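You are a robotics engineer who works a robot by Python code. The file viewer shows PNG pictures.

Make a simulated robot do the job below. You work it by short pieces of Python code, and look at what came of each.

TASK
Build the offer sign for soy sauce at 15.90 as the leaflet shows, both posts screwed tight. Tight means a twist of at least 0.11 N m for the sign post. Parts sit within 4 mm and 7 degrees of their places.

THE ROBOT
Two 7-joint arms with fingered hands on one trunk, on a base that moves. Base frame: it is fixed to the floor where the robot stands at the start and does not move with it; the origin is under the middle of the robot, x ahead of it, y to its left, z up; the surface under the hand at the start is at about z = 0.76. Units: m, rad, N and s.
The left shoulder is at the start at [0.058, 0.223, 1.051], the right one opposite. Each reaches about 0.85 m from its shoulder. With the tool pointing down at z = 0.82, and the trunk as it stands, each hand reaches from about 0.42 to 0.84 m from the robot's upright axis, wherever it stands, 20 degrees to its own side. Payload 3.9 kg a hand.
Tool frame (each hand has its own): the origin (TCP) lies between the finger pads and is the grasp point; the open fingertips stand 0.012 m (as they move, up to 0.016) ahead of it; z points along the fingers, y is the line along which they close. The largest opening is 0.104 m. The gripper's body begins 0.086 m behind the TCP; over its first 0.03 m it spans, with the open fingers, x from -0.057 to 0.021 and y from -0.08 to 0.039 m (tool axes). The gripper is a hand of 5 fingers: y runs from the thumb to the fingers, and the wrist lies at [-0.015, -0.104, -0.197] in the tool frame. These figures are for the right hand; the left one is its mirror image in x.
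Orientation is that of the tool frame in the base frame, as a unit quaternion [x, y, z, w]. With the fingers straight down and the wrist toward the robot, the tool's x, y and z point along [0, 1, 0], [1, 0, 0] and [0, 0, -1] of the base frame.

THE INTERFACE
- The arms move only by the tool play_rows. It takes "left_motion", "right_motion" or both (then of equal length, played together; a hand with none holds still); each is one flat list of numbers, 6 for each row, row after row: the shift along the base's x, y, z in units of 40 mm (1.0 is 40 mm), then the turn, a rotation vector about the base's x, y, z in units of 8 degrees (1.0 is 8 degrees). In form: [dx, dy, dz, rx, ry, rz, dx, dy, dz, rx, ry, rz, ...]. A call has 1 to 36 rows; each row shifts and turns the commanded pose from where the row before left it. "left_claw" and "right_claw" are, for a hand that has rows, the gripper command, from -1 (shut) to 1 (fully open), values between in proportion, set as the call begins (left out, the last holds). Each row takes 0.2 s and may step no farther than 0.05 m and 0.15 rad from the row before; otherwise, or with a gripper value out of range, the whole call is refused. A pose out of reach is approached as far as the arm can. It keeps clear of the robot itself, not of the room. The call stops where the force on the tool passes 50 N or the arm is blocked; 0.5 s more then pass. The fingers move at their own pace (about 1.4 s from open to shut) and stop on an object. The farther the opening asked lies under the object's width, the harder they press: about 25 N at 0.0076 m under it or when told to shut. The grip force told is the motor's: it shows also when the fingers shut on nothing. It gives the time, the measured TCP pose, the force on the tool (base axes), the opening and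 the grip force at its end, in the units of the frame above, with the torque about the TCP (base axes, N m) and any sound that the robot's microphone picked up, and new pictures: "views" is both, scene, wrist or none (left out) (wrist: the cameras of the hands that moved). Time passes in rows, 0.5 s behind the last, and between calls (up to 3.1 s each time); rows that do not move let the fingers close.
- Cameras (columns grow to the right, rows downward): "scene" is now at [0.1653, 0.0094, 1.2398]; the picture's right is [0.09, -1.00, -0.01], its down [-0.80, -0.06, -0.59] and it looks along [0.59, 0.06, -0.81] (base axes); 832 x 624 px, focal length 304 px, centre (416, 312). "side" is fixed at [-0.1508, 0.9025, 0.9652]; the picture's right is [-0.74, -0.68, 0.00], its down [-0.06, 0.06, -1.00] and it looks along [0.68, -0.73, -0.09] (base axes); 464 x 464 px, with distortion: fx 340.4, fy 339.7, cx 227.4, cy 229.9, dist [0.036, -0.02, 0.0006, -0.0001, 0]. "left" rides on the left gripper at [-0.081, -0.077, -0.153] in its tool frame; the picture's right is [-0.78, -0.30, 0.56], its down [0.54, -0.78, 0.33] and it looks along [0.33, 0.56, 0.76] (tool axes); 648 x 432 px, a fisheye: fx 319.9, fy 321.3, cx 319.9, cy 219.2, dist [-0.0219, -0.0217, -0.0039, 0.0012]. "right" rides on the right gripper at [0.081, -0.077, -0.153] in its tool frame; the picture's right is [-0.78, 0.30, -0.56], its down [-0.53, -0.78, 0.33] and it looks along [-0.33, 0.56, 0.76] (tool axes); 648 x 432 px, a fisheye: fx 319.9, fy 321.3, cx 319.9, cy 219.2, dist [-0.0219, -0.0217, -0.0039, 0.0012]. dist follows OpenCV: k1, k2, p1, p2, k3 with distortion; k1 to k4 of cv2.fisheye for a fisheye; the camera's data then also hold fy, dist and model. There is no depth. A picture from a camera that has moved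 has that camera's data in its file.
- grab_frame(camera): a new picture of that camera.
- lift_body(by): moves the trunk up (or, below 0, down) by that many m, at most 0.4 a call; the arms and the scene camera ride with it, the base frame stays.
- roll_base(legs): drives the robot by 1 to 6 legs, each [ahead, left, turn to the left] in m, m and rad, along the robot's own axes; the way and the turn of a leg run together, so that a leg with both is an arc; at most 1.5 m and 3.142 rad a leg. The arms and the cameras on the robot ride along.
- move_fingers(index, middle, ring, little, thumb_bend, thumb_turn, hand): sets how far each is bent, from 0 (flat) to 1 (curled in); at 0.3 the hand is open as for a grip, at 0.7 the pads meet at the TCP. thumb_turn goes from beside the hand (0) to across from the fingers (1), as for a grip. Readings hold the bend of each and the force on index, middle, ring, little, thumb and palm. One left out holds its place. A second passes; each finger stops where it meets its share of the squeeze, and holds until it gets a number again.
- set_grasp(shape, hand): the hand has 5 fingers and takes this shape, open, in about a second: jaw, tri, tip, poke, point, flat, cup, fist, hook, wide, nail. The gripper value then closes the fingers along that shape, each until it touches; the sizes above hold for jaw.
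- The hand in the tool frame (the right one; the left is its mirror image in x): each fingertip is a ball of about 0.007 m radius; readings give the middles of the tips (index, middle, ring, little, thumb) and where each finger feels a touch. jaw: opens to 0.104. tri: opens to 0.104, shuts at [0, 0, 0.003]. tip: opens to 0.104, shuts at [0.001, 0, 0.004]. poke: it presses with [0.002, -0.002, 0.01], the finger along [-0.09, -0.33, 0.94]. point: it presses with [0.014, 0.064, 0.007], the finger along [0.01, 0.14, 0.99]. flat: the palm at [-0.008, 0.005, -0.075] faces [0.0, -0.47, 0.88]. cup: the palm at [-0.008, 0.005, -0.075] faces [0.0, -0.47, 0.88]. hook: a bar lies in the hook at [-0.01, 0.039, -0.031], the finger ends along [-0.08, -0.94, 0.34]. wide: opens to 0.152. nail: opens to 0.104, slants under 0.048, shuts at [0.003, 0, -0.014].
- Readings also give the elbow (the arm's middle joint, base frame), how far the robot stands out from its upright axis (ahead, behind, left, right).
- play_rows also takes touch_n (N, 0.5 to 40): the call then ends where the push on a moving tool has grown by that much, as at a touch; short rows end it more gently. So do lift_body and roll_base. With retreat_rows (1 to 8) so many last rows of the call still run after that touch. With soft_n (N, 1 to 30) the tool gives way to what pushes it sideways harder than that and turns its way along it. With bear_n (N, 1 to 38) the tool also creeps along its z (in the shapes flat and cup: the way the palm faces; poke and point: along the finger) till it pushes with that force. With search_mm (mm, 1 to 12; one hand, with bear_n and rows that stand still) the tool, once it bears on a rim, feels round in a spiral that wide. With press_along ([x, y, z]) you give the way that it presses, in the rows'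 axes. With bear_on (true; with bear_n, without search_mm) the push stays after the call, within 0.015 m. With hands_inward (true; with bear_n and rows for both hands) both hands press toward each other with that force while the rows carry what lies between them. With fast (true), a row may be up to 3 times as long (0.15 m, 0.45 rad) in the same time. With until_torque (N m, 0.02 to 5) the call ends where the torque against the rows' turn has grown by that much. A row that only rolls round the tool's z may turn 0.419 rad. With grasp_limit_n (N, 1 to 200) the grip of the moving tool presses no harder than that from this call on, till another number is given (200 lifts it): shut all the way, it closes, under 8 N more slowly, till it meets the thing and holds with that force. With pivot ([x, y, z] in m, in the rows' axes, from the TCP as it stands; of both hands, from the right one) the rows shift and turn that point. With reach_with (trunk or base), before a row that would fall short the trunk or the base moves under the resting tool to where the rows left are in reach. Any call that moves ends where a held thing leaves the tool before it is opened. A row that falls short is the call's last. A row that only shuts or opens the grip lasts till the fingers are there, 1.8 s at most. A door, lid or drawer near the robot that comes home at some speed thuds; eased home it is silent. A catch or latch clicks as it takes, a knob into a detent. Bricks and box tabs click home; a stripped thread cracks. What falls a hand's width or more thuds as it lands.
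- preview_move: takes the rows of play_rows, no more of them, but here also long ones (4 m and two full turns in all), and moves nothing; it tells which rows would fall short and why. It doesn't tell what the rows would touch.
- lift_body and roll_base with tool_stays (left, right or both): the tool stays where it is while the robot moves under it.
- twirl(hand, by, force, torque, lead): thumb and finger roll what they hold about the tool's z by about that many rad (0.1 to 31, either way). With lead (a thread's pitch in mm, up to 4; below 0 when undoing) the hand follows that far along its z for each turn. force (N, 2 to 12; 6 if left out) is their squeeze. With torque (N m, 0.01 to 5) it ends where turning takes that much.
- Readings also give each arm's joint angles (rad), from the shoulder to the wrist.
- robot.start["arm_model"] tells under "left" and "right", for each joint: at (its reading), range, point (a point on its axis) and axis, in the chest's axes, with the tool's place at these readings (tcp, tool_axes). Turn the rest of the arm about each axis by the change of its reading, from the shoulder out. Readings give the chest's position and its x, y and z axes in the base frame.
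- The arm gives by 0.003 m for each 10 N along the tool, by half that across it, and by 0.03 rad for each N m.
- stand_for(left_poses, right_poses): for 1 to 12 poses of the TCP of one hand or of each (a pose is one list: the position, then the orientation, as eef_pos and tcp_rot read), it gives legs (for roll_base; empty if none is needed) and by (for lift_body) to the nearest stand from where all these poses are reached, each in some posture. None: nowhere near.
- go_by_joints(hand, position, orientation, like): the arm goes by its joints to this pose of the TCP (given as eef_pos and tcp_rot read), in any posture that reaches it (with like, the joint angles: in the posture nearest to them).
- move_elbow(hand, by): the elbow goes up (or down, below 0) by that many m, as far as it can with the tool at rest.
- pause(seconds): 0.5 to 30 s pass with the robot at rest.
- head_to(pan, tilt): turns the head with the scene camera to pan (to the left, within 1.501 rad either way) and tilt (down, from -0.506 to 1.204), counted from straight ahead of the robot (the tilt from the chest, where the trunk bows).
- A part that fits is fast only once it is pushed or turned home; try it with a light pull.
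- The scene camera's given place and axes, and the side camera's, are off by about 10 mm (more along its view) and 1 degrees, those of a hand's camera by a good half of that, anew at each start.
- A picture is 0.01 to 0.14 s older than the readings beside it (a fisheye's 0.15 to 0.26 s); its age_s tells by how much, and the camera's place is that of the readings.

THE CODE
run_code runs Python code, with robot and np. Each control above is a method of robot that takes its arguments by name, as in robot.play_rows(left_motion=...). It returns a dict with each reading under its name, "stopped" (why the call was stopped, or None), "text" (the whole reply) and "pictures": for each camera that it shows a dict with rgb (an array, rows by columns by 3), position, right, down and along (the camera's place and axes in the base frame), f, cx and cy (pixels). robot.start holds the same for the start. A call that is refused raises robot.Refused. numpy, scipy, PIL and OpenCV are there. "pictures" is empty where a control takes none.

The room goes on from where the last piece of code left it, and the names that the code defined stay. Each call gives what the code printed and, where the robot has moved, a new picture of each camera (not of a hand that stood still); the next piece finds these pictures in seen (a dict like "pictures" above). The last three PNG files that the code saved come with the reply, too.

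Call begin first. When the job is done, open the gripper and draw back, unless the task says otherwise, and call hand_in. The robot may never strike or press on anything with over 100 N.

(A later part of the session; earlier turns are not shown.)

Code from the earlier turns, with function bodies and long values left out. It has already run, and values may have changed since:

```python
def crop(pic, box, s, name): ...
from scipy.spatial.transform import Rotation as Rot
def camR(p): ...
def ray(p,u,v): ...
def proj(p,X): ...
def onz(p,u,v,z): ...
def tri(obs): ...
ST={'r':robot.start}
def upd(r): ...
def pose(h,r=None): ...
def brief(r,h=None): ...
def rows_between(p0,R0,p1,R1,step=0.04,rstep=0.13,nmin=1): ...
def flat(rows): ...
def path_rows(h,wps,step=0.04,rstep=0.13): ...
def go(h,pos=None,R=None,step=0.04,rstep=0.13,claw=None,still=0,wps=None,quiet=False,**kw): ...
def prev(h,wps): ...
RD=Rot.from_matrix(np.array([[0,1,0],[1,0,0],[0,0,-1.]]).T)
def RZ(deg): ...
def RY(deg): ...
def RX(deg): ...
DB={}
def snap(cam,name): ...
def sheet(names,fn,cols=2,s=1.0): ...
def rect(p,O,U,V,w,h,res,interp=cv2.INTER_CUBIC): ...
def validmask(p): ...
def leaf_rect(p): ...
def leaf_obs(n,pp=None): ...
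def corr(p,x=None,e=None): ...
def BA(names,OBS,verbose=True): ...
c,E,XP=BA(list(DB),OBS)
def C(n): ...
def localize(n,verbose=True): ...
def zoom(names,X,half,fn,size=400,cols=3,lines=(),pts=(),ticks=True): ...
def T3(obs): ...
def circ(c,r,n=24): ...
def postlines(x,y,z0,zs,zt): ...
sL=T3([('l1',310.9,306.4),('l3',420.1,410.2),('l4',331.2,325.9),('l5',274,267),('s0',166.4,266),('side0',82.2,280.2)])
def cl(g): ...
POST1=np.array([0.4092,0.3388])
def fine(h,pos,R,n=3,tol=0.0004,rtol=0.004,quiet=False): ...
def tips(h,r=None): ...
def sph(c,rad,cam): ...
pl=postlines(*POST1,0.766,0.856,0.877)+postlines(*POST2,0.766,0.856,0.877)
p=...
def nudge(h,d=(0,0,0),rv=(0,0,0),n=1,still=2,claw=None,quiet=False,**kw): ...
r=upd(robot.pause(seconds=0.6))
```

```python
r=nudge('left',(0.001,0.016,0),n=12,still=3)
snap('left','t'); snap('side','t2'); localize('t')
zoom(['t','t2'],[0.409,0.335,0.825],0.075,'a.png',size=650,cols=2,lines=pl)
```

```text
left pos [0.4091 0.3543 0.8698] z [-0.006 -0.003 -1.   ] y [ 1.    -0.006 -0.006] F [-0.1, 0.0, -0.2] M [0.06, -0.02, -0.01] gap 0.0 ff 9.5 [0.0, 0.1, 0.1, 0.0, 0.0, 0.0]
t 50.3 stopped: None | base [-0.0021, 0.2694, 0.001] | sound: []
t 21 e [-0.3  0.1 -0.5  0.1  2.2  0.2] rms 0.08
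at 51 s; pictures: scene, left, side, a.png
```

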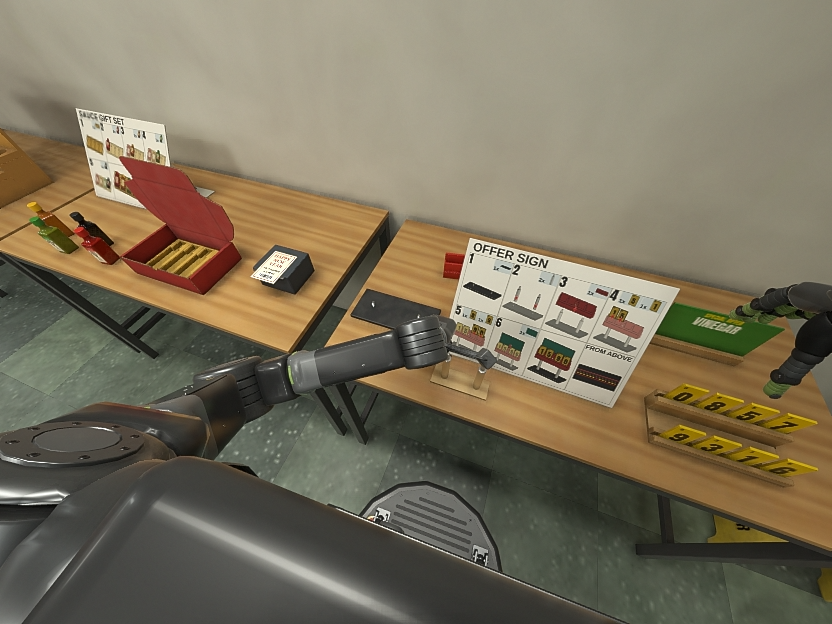

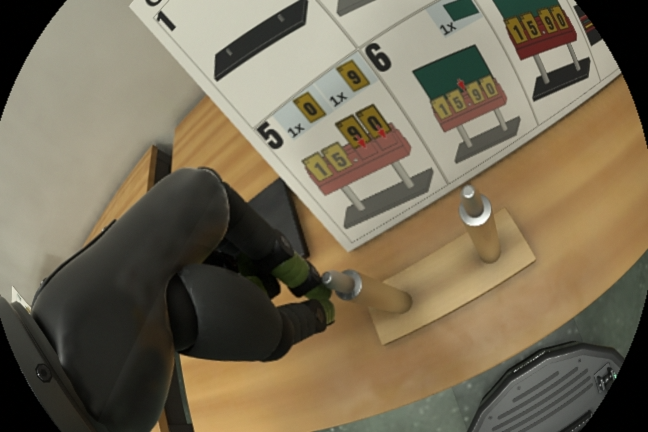

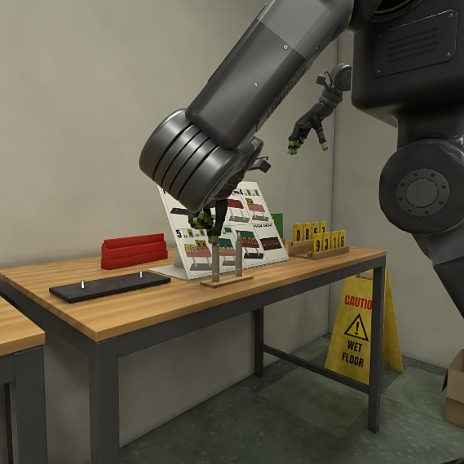

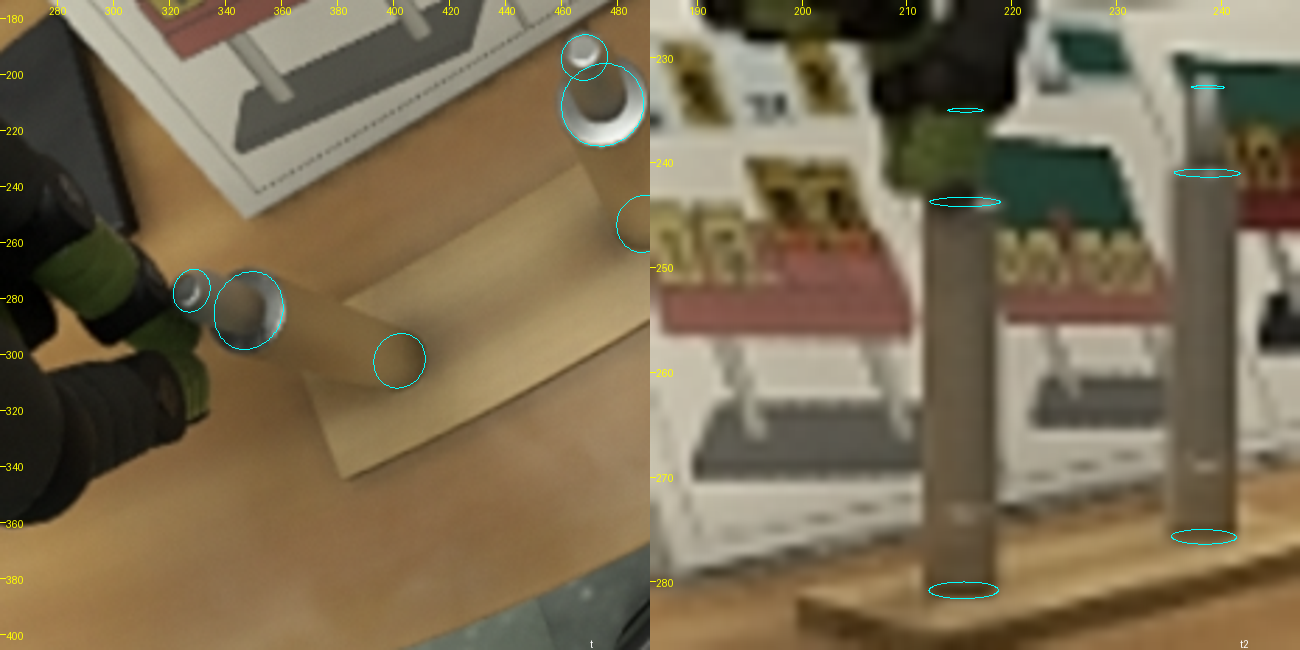

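```python
r=nudge('left',(0,0.004,0.06),n=4,still=1)
for sh in ['jaw','tri']:
    r=upd(robot.set_grasp(shape=sh,hand='left')); print(sh,r['left_fingertips'])
    for g in [0.045,0.016,0.004]:
        r=nudge('left',claw=cl(g),still=3,quiet=True); print(g,r['left_finger_gap'],r['left_fingertips'])
```

```text
left pos [0.4076 0.3578 0.9308] z [-0.006 -0.003 -1.   ] y [ 1.    -0.006 -0.006] F [-0.3, 0.3, -0.5] M [-0.02, -0.01, -0.01] gap 0.0 ff 9.7 [0.0, 0.0, 0.0, 0.0, 0.0, 0.0]
t 53.8 stopped: None | base [-0.0021, 0.2694, 0.001] | sound: []
jaw [[-0.0047, 0.053, 0.005], [0.0106, 0.057, 0.0038], [0.0266, 0.0497, 0.002], [0.0432, 0.0506, -0.0158], [-0.0005, -0.0578, 0.0022]]
0.045 0.0449 [[-0.0064, 0.0305, 0.0037], [0.0115, 0.0292, 0.0032], [0.0271, 0.0303, -0.0004], [0.0421, 0.032, -0.0112], [-0.0001, -0.0302, 0.0033]]
0.016 0.0169 [[-0.0062, 0.015, 0.004], [0.0112, 0.0149, 0.0037], [0.0272, 0.0153, 0.0007], [0.0425, 0.018, -0.0119], [-0.0002, -0.0163, 0.003]]
0.004 0.0043 [[-0.0063, 0.0085, 0.0038], [0.0104, 0.0088, 0.0036], [0.0269, 0.0105, 0.0015], [0.0423, 0.0117, -0.0106], [0.0004, -0.0093, 0.0039]]
tri [[-0.0083, 0.0576, 0.0036], [0.0086, 0.0567, 0.0037], [0.0247, -0.008, -0.0502], [0.0364, -0.0091, -0.059], [0.0, -0.0584, 0.0019]]
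0.045 0.0448 [[-0.0091, 0.0286, 0.0034], [0.0096, 0.0296, 0.0046], [0.0254, -0.0072, -0.0563], [0.0364, -0.0091, -0.0623], [-0.0005, -0.0306, 0.0032]]
0.016 0.0145 [[-0.0087, 0.0157, 0.0046], [0.0093, 0.015, 0.0038], [0.0254, -0.0072, -0.0563], [0.0364, -0.0091, -0.0623], [0.0001, -0.016, 0.0032]]
0.004 0.0045 [[-0.0094, 0.0085, 0.004], [0.0094, 0.0091, 0.0042], [0.0254, -0.007, -0.055], [0.0364, -0.0091, -0.0623], [0.0004, -0.0098, 0.0031]]
at 66 s; pictures: scene, left, side
```

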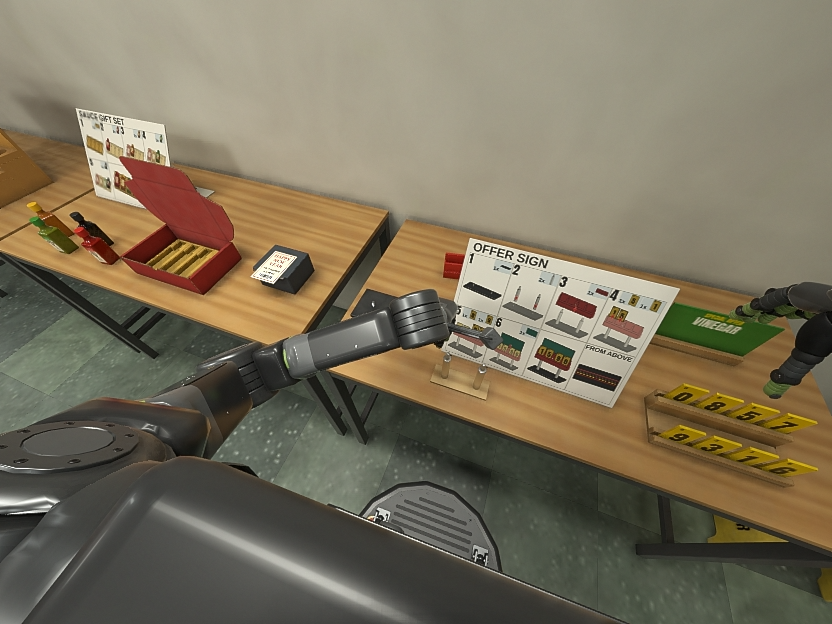

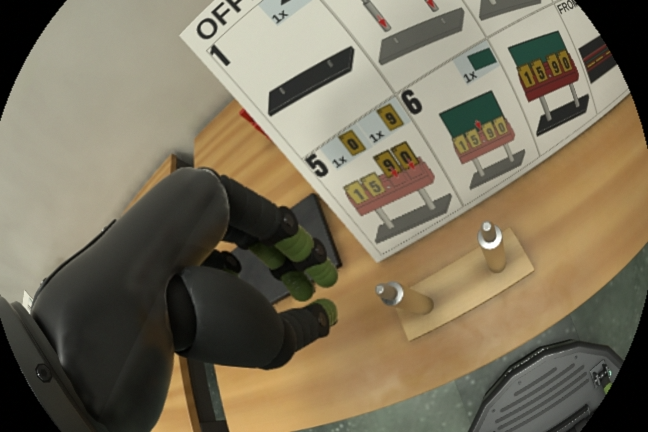

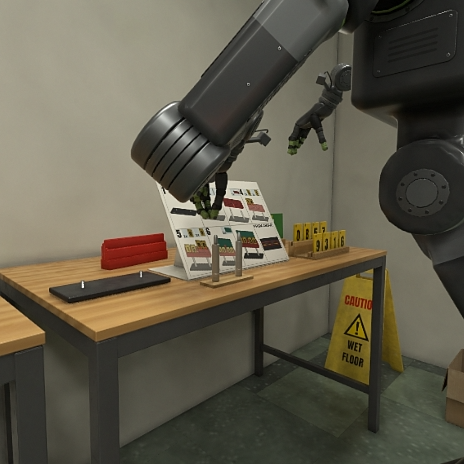

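```python
def fine(h,pos,R,n=7,tol=0.0006,rtol=0.006,gain=0.55,quiet=False,zt=0.0015,**kw):
    r=ST['r']; pos=np.array(pos,float)
    for i in range(n):
        p,Rr=pose(h); e=pos-p; rv=(R*Rr.inv()).as_rotvec()
        if not quiet: print('  err',(e*1000).round(1),(rv*1000).round(1))
        if np.abs(e[:2]).max()<tol and abs(e[2])<zt and np.linalg.norm(rv)<rtol: break
        r=nudge(h,e*gain,rv*gain,still=2,quiet=True,**kw)
        if r['stopped']: break
    brief(r,h)
    return r
G1=np.array([POST1[0]-0.001,POST1[1]-0.0002])
r=go('left',[*G1,0.90],RD,claw=cl(0.045),still=3,step=0.02)
r=go('left',[*G1,0.840],RD,step=0.006,touch_n=3,still=2)
if not r['stopped']: r=fine('left',[*G1,0.839],RD)
snap('left','t'); snap('side','t2'); localize('t')
zoom(['t','t2'],[0.409,0.335,0.825],0.075,'a.png',size=650,cols=2,lines=pl)
```

```text
left pos [0.4093 0.3383 0.8986] z [ 0.003  0.003 -1.   ] y [1.    0.003 0.003] F [0.6, -0.9, 0.5] M [-0.01, 0.01, 0.02] gap 0.0447 ff 0.1 [0.0, 0.1, 0.1, 0.0, 0.0, 0.1]
t 67.0 stopped: None | base [-0.0021, 0.2694, 0.001] | sound: []
left pos [0.4087 0.3387 0.8425] z [-0.003  0.    -1.   ] y [ 1.    -0.006 -0.003] F [0.4, -0.5, -0.6] M [0.03, -0.01, 0.02] gap 0.045 ff 0.0 [0.0, 0.0, 0.0, 0.0, 0.0, 0.1]
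t 70.0 stopped: None | base [-0.0021, 0.2694, 0.001] | sound: []
  err [-0.5 -0.1 -3.5] [ 0.  -2.8  5.7]
  err [ 0.5 -1.3 -0.2] [ 0.  -2.8  5.7]
  err [-0.6  0.4 -1.3] [ 5.7 -2.8 -1.4]
  err [-0.8  0.5  0.6] [ 2.8  5.7 -2.8]
  err [-0.2  0.7  1.5] [-7.1  1.4 -1.4]
  err [ 0.2 -0.2  0.4] [ 4.2 -4.2 -2.8]
  err [ 0.2 -0.2  0. ] [ 4.2 -4.2  0. ]
left pos [0.4087 0.3387 0.8394] z [ 0.004 -0.001 -1.   ] y [1.    0.    0.004] F [0.3, 0.3, -0.4] M [0.01, 0.01, -0.02] gap 0.045 ff 0.1 [0.0, 0.1, 0.0, 0.0, 0.0, 0.0]
t 74.9 stopped: None | base [-0.0021, 0.2694, 0.001] | sound: []
t 19 e [-1.3  0.1 -0.   0.9  0.5  2.4] rms 0.11
at 75 s; pictures: scene, left, side, a.png
```

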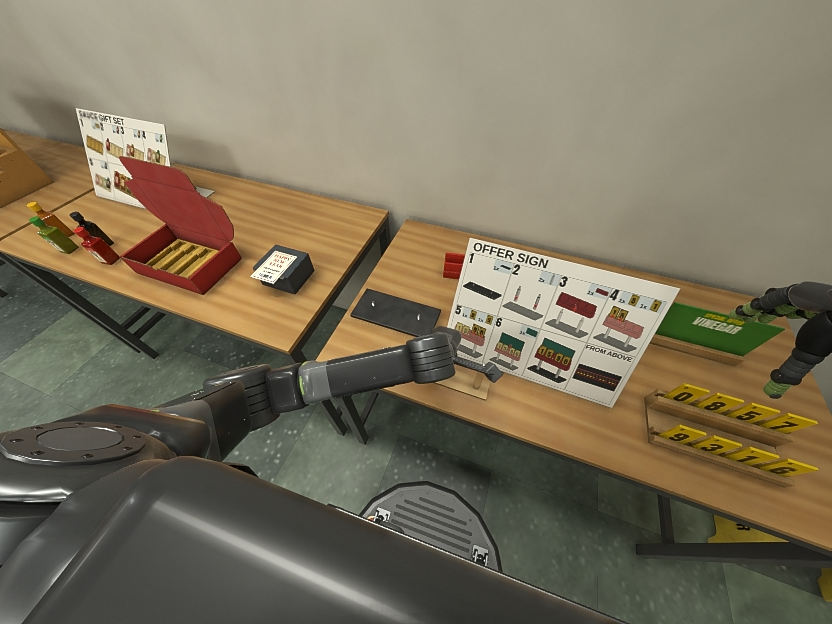

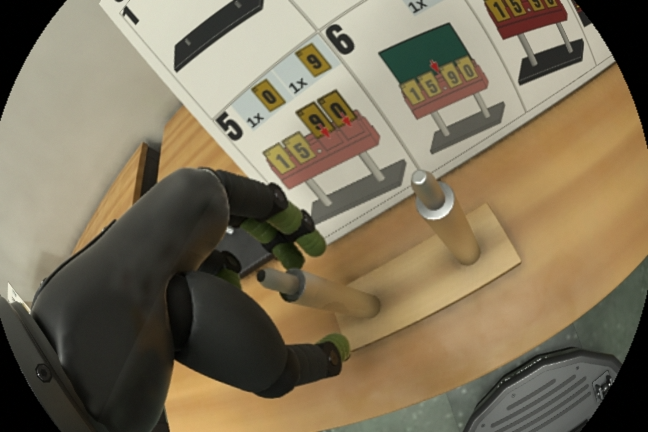

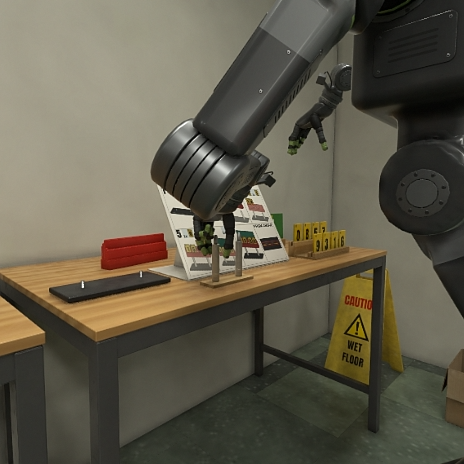

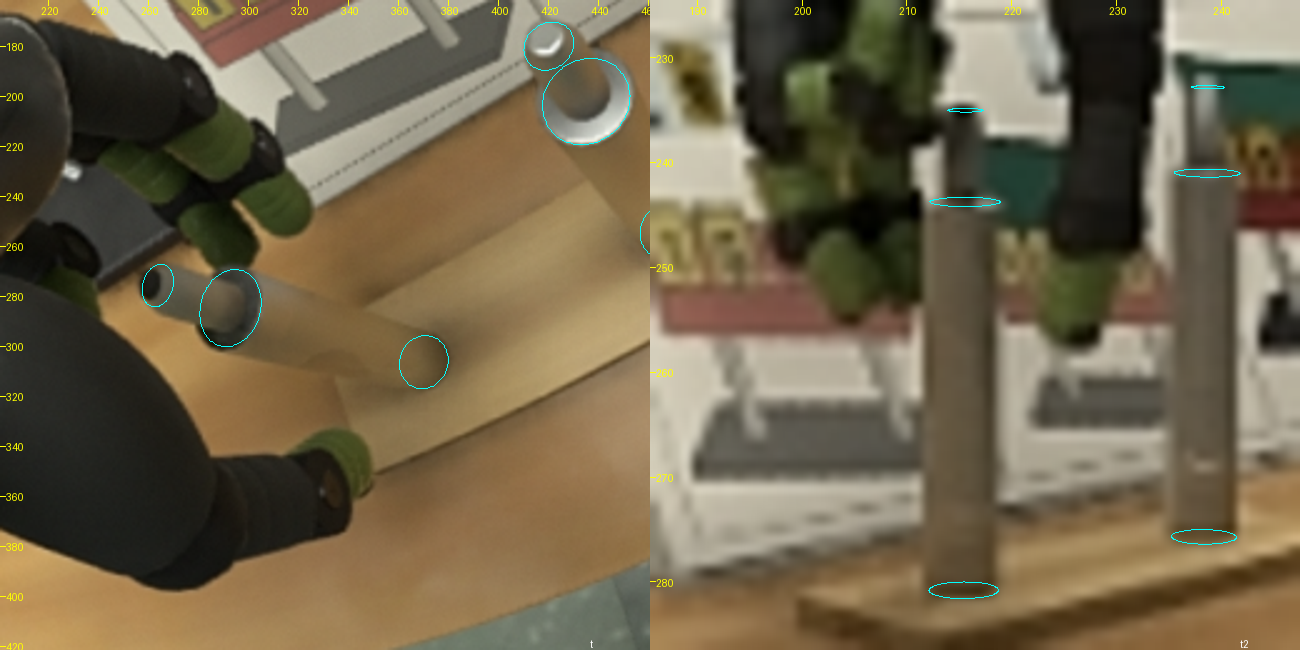

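```python
def true_pose(n):
    p=DB[n]; e=E.get(n,np.zeros(6)); c=corr(p)['position']; dR=Rot.from_rotvec(e[3:])
    return c+e[:3]+dR.apply(p['tp']-c), dR*p['tR']
print(true_pose('t')[0])
r=nudge('left',(0.0006,0,0),still=2)
r=nudge('left',claw=-1,still=4,grasp_limit_n=12); print(r['left_fingertips'],r.get('left_touch'),r.get('left_mean force'))
snap('left','t'); snap('side','t2'); localize('t'); print(true_pose('t')[0])
zoom(['t','t2'],[0.409,0.335,0.825],0.075,'a.png',size=650,cols=2,lines=pl)
```

```text
[0.4071 0.339  0.8394]
left pos [0.4078 0.3389 0.8385] z [ 0.004 -0.001 -1.   ] y [ 1.    -0.001  0.004] F [-0.4, 0.3, -0.5] M [0.0, -0.02, 0.0] gap 0.045 ff 0.1 [0.0, 0.0, 0.0, 0.0, 0.0, 0.0]
t 75.6 stopped: None | base [-0.0021, 0.2694, 0.001] | sound: []
left pos [0.4079 0.3389 0.8383] z [ 0.004 -0.001 -1.   ] y [ 1.    -0.001  0.004] F [-0.1, 0.5, 0.3] M [0.02, -0.01, 0.0] gap 0.0097 ff 12.4 [5.7, 6.0, 0.0, 0.1, 10.7, 0.1]
t 78.4 stopped: None | base [-0.0021, 0.2694, 0.001] | sound: []
[[-0.0096, 0.0104, 0.004], [0.0093, 0.0098, 0.0037], [0.0247, -0.0061, -0.064], [0.0364, -0.0066, -0.0704], [0.0, -0.0136, 0.0027]] [[-0.006, 0.0073, 0.0051], [0.0048, 0.0075, 0.0045], None, None, [0.0, -0.0092, 0.0033]] [0.17, -0.3, 0.1]
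t 19 e [ 0.9 -0.  -1.1 -0.6  0.5  0.6] rms 0.1
[0.4087 0.3388 0.8371]
at 78 s; pictures: scene, left, side, a.png
```

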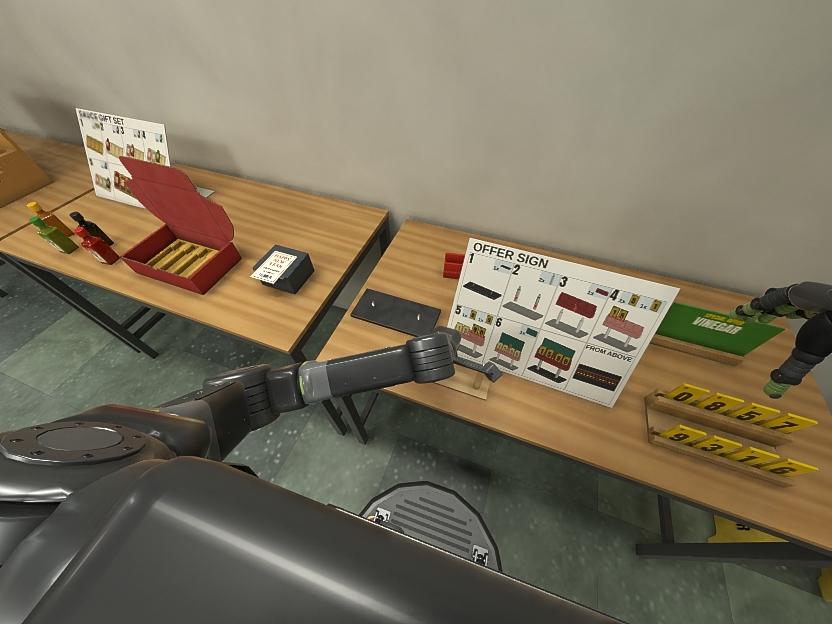

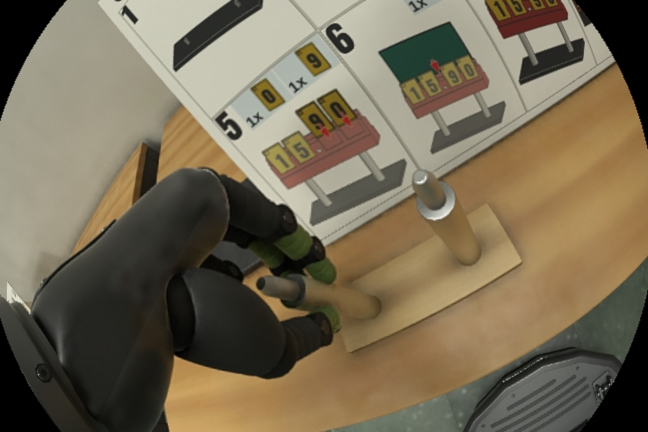

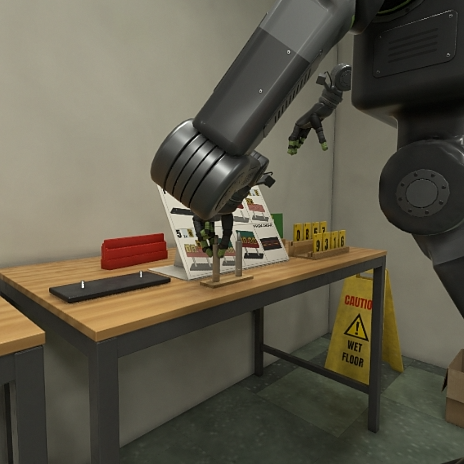

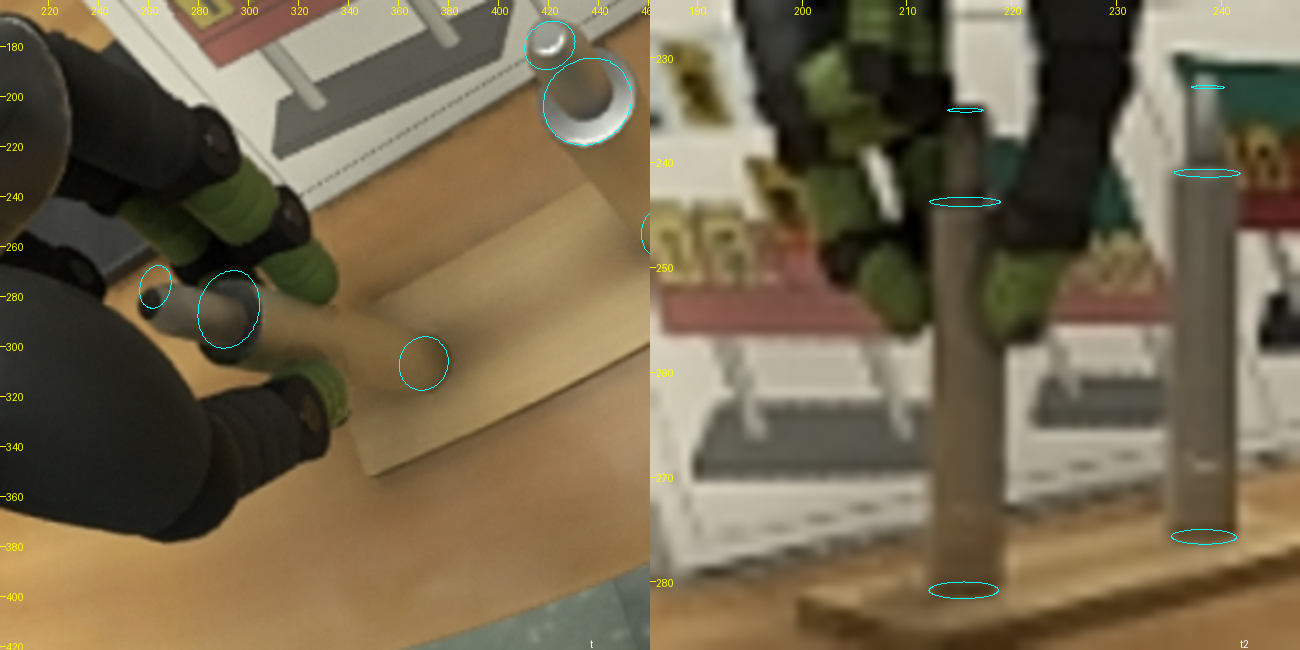

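```python
for i in range(5):
    r=nudge('left',(0,0,0.005),n=2,still=2,quiet=True,touch_n=5)
    print(r['left_eef_pos'],r.get('left_mean force'),r['left_finger_gap'],r['left_finger forces'],r['stopped'])
    if r['stopped'] or abs(r['left_mean force'][2])>3: break
snap('left','t'); snap('side','t2'); localize('t'); print(true_pose('t')[0])
zoom(['t','t2'],[0.409,0.335,0.825],0.085,'a.png',size=650,cols=2,lines=held_post(dx=(0,0),zs=-0.019))
```

```text
[0.4079, 0.3381, 0.8442] [0.26, 0.31, -0.43] 0.0097 [5.7, 6.2, 0.1, 0.1, 10.7, 0.0] None
[0.4078, 0.3381, 0.8481] [0.4, 0.05, -0.23] 0.0097 [5.8, 6.2, 0.0, 0.0, 10.7, 0.1] None
[0.4084, 0.3373, 0.8529] [0.14, 0.09, -0.86] 0.0091 [5.8, 7.0, 0.0, 0.0, 10.6, 0.0] None
[0.408, 0.3392, 0.8603] [0.18, -0.26, -0.89] 0.0091 [5.7, 7.0, 0.1, 0.1, 10.6, 0.0] None
[0.4084, 0.3396, 0.8642] [0.08, 0.27, -0.68] 0.0108 [4.8, 5.9, 0.1, 0.0, 11.4, 0.0] None
t 20 e [ 0.3 -0.4  0.6 -0.9  0.6 -0.1] rms 0.08
[0.4087 0.3391 0.8647]
Traceback (most recent call last):
  File "code24", line 7, in <module>
    zoom(['t','t2'],[0.409,0.335,0.825],0.085,'a.png',size=650,cols=2,lines=held_post(dx=(0,0),zs=-0.019))
                                                                            ^^^^^^^^^
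NameError: name 'held_post' is not defined
at 84 s; pictures: scene, left, side
```

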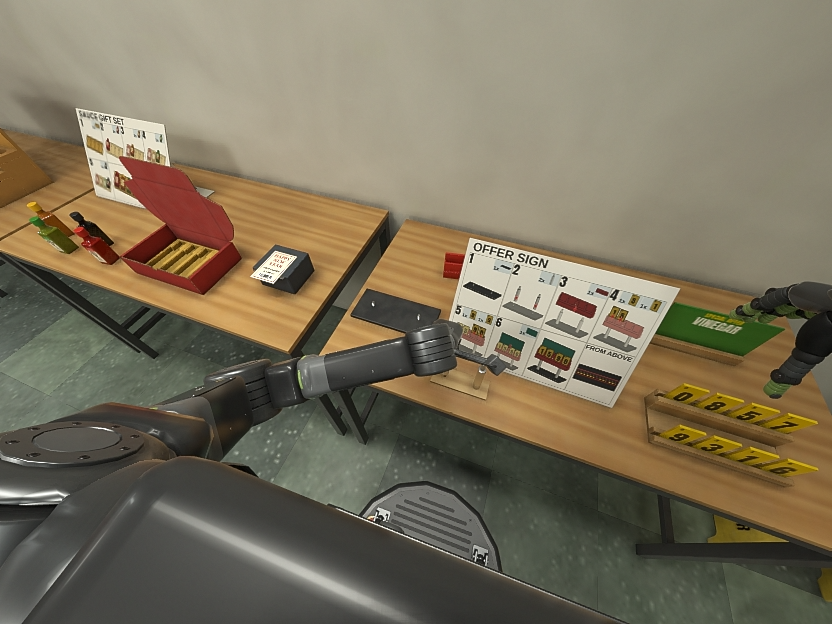

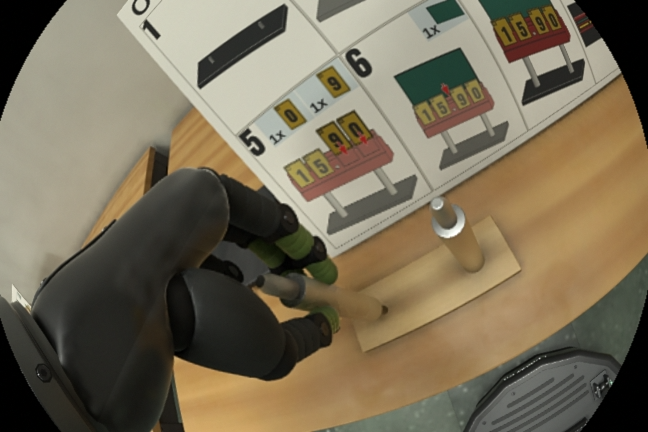

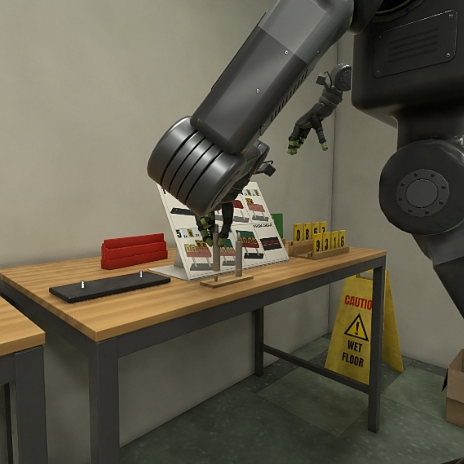

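```python
def held_post(p,R,top=(0,0,-0.019),bot=(0,0,0.071)):
    top=np.array(top);bot=np.array(bot); ax=(top-bot)/np.linalg.norm(top-bot)
    return [p+R.apply(circ(c,rad)) for c,rad in [(bot,0.008),(top,0.008),(top+ax*0.021,0.004)]]
def studlines(s): return [circ([s[0],s[1],0.7875],0.003),circ([s[0],s[1],0.772],0.003)]
r=go('left',wps=[([0.409,0.342,0.90],RD),([0.44,0.50,0.90],RD),([sL[0],sL[1],0.895],RD),([sL[0],sL[1],0.875],RD)],step=0.02,still=3)
print(r['left_fingertips'],r.get('left_touch'))
snap('left','t'); snap('side','t2'); snap('scene','t3'); E.pop('t',None); localize('t'); localize('t3'); print(true_pose('t')[0])
zoom(['t','t2','t3'],[sL[0],sL[1],0.84],0.07,'a.png',size=650,cols=2,lines=held_post(*true_pose('t'))+studlines(sL))
```

```text
left pos [0.5618 0.5925 0.8743] z [-0.001  0.004 -1.   ] y [ 1.     0.    -0.001] F [-0.6, -0.1, 0.0] M [-0.02, 0.02, 0.05] gap 0.0071 ff 12.1 [6.1, 5.8, 0.0, 0.0, 10.5, 0.0]
t 89.0 stopped: None | base [-0.0021, 0.2694, 0.001] | sound: []
[[-0.0096, 0.0102, 0.0041], [0.008, 0.01, 0.0046], [0.0244, -0.0035, -0.0665], [0.0369, -0.0047, -0.0716], [-0.0012, -0.0146, 0.0027]] [[-0.0069, 0.0069, 0.0038], [0.0048, 0.0069, 0.0049], None, None, [-0.0009, -0.0097, 0.0029]]
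t no leaflet fix 0
t3 69 e [-0.8  0.6 -0.3  0.3  0.2  0.4] rms 0.04
[0.5618 0.5925 0.8743]
at 89 s; pictures: scene, left, side, a.png
```

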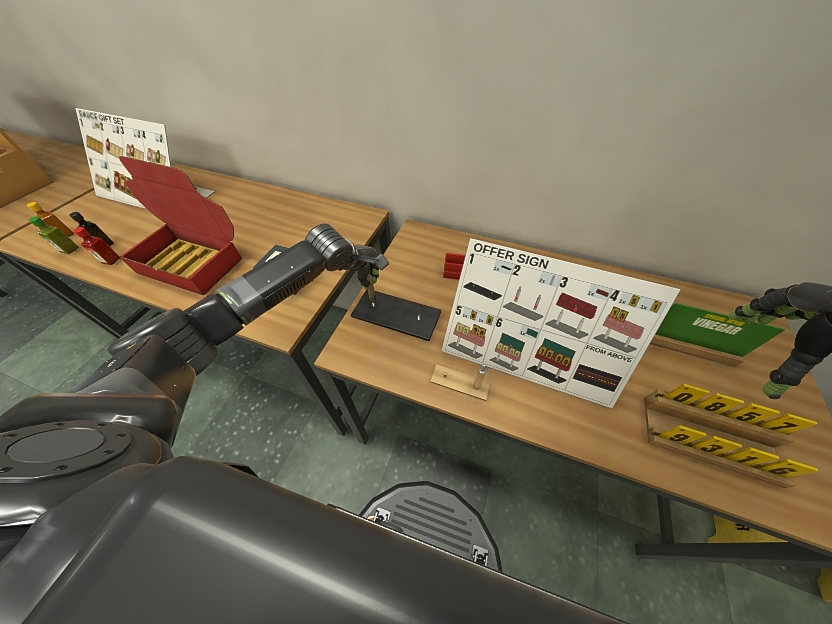

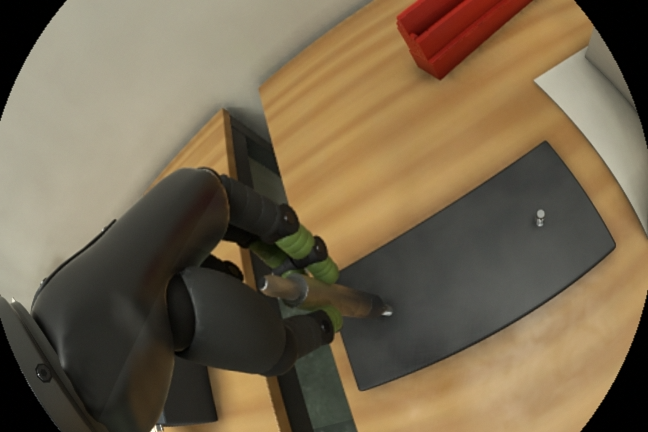

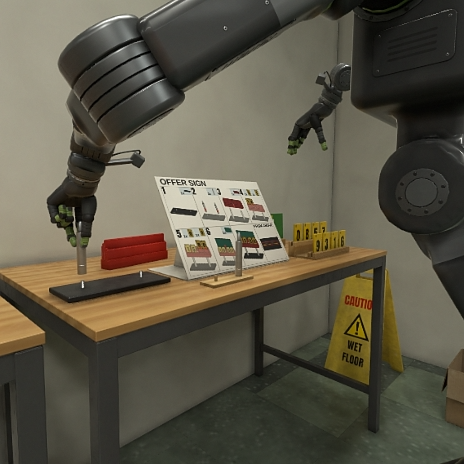

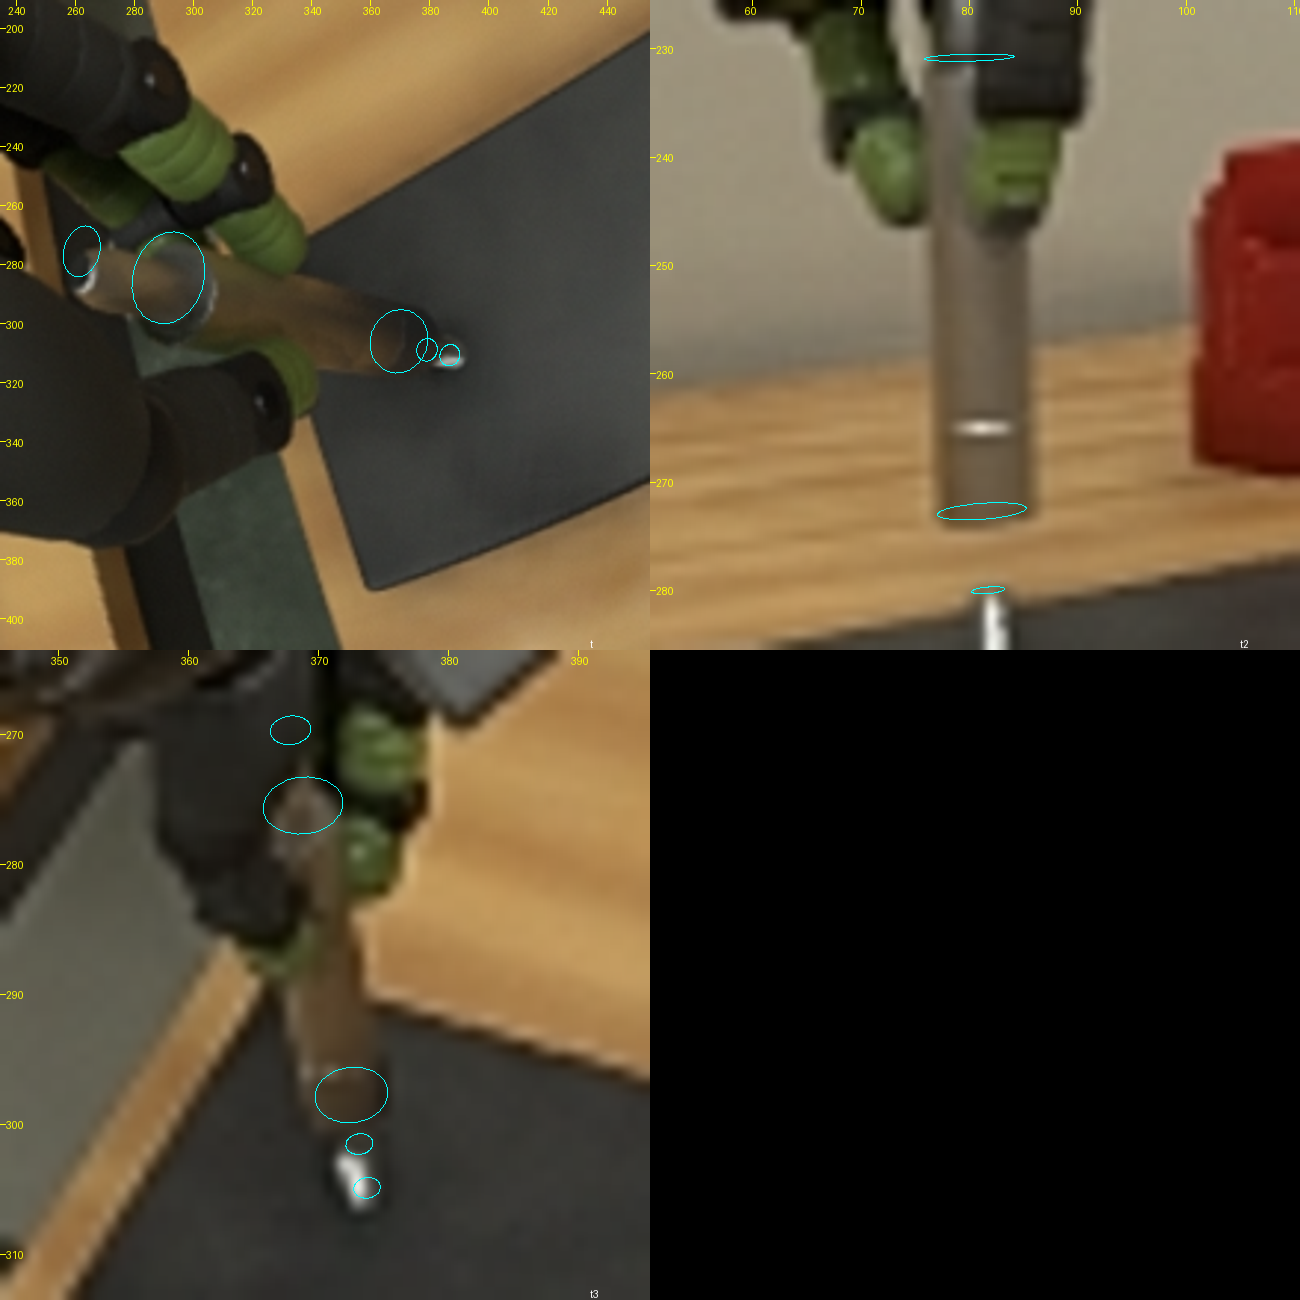

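```python
r=nudge('left',(-0.0012,0,-0.008),(0,0.033,0),n=2,pivot=[0,0,-0.071])
snap('left','t'); snap('side','t2'); E.pop('t',None)
zoom(['t','t2'],[sL[0],sL[1],0.82],0.06,'a.png',size=650,cols=2,lines=[circ([sL[0],sL[1],z],rr) for z,rr in[(0.795,0.008),(0.885,0.008),(0.906,0.004)]]+studlines(sL))
r=nudge('left',(0,0,-0.022),n=14,touch_n=2.5,still=0)
snap('left','t'); snap('side','t2')
zoom(['t','t2'],[sL[0],sL[1],0.82],0.06,'b.png',size=650,cols=2,lines=studlines(sL))
```

```text
left pos [0.5625 0.592  0.868 ] z [-0.035  0.004 -0.999] y [ 0.999  0.    -0.035] F [-0.5, 0.9, 0.0] M [0.02, 0.0, -0.01] gap 0.0096 ff 11.6 [6.8, 6.4, 0.0, 0.0, 11.0, 0.1]
t 90.1 stopped: None | base [-0.0021, 0.2694, 0.001] | sound: []
left pos [0.5625 0.5915 0.8605] z [-0.035  0.004 -0.999] y [ 0.999  0.    -0.035] F [-0.5, 0.2, 0.2] M [0.0, 0.01, -0.01] gap 0.0097 ff 11.8 [6.6, 7.2, 0.0, 0.0, 11.1, 0.0]
t 92.0 stopped: stopped in row 7 (left hand): the force on the tool changed by as much as was asked; the commanded pose now lies on the row's line, as far along as the tool got | base [-0.0021, 0.2694, 0.001] | sound: []
at 92 s; pictures: scene, left, side, a.png, b.png
```

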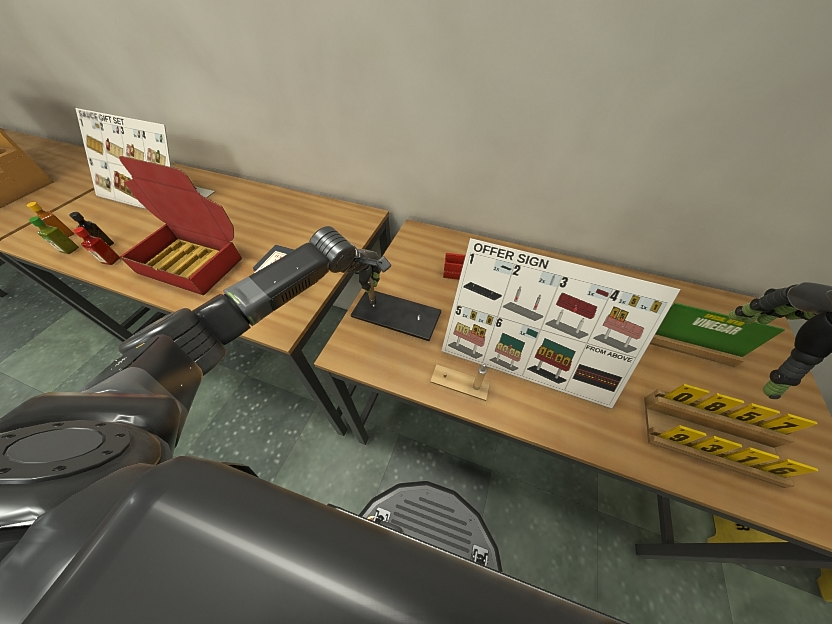

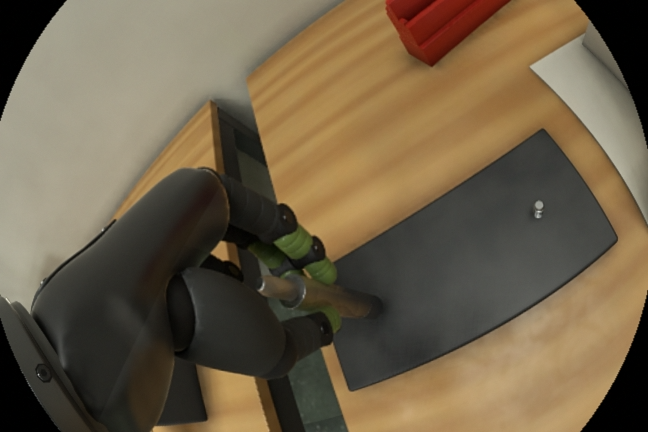

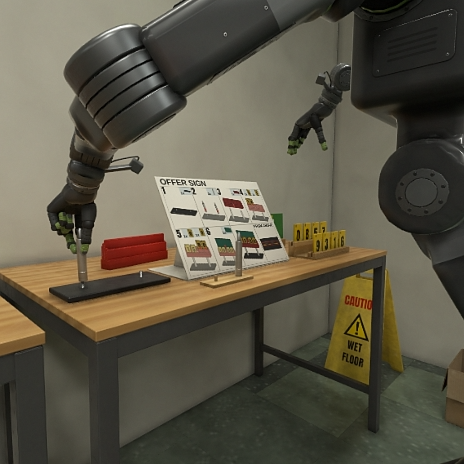

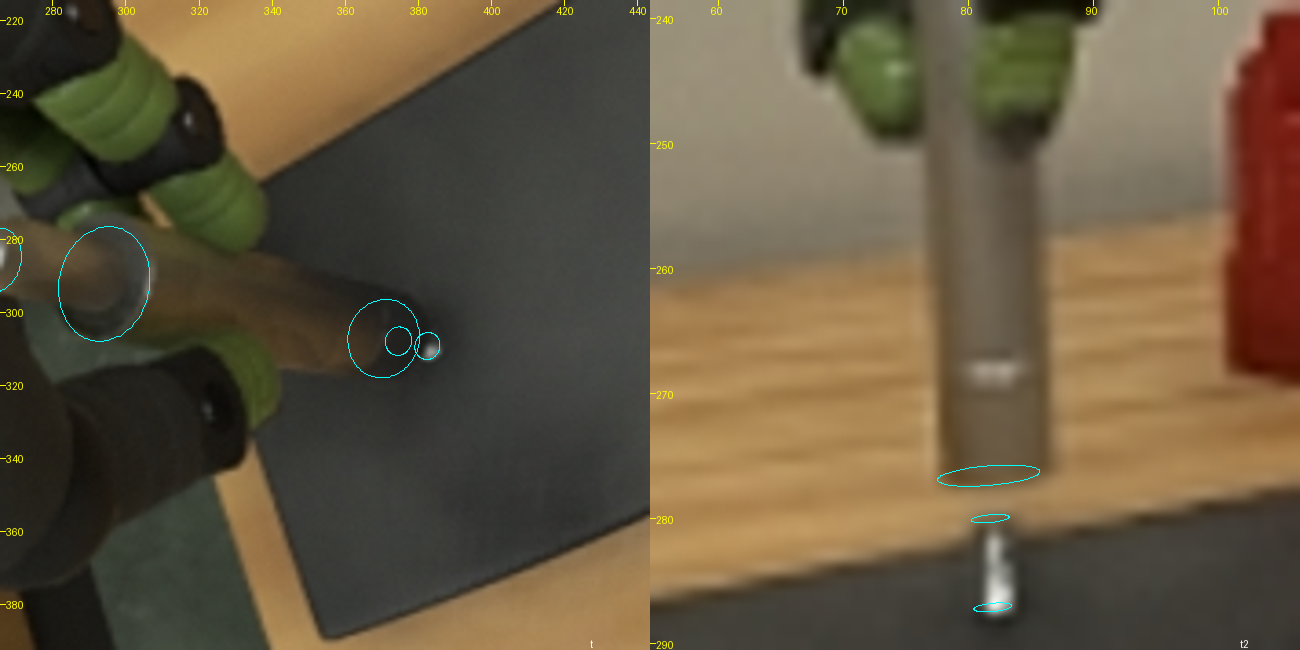

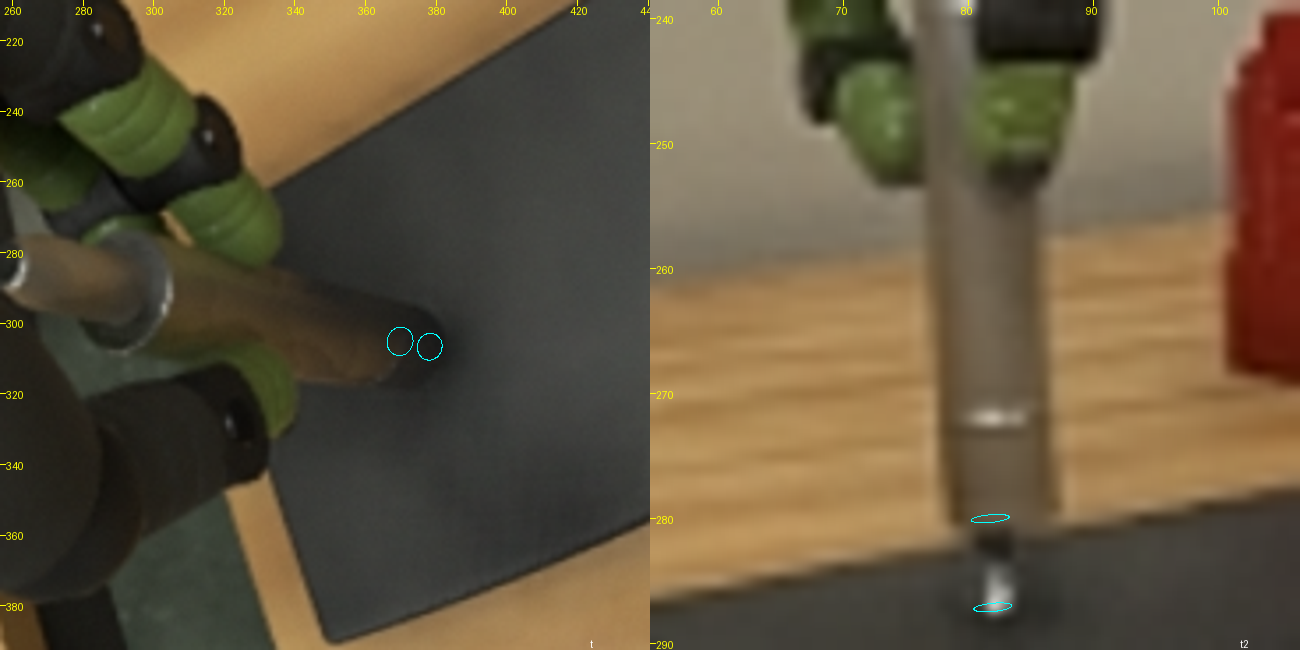

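```python
r=nudge('left',claw=-1,still=2,grasp_limit_n=20)
r=nudge('left',still=3,bear_n=6,search_mm=3,press_along=[0,0,-1])
print(r['text'][:700])
snap('left','t'); snap('side','t2')
zoom(['t','t2'],[sL[0],sL[1],0.82],0.06,'b.png',size=650,cols=2,lines=studlines(sL))
```

```text
left pos [0.5626 0.5916 0.8606] z [-0.035  0.004 -0.999] y [ 0.999  0.    -0.035] F [0.8, -0.8, 1.7] M [0.0, -0.05, -0.01] gap 0.0092 ff 20.4 [13.7, 13.8, 0.1, 0.0, 18.7, 0.0]
t 92.7 stopped: None | base [-0.0021, 0.2694, 0.001] | sound: []
left pos [0.5628 0.5913 0.8498] z [-0.024  0.016 -1.   ] y [ 1.     0.003 -0.024] F [-2.9, 0.4, 2.6] M [0.1, 0.01, 0.03] gap 0.0087 ff 20.0 [13.2, 14.6, 0.0, 0.1, 18.6, 0.0]
t 99.7 stopped: stopped in row 4 (left hand): it sank and bears again, or is held from two sides; the commanded pose is now the measured one | base [-0.0021, 0.2694, 0.001] | sound: []
time_s: 99.7
left_eef_pos: [0.5628, 0.5913, 0.8498]
left_tcp_rot: [0.706, 0.708, -0.003, -0.014]
left_contact_force: [-2.9, 0.4, 2.6]
left_mean force: [-0.46, -0.22, 2.14]
left_moment: [0.1, 0.01, 0.03]
left_finger_gap: 0.0087
left_finger_force: 20.0
left_shape: tri
left_bend: [0.69, 0.7, 1.0, 1.0, 0.65, 1.0]
left_finger forces: [13.2, 14.6, 0.0, 0.1, 18.6, 0.0]
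left_fingertips: [[-0.0087, 0.0101, 0.0031], [0.0096, 0.0083, 0.0032], [0.0244, -0.0035, -0.0665], [0.0369, -0.0047, -0.0716], [-0.0004, -0.0145, 0.0026]]
left_touch: [[-0.0052, 0.0061, 0.0042], [0.0067, 0.0052, 0.0076], -, -, [0.0002, -0.0101, 0.0027]]
left_joint angles: [0.67, 0.728, -0.777, 1.368, 0.656, -0.965, 0.48]
left_elbow:
at 100 s; pictures: scene, left, side, b.png
```

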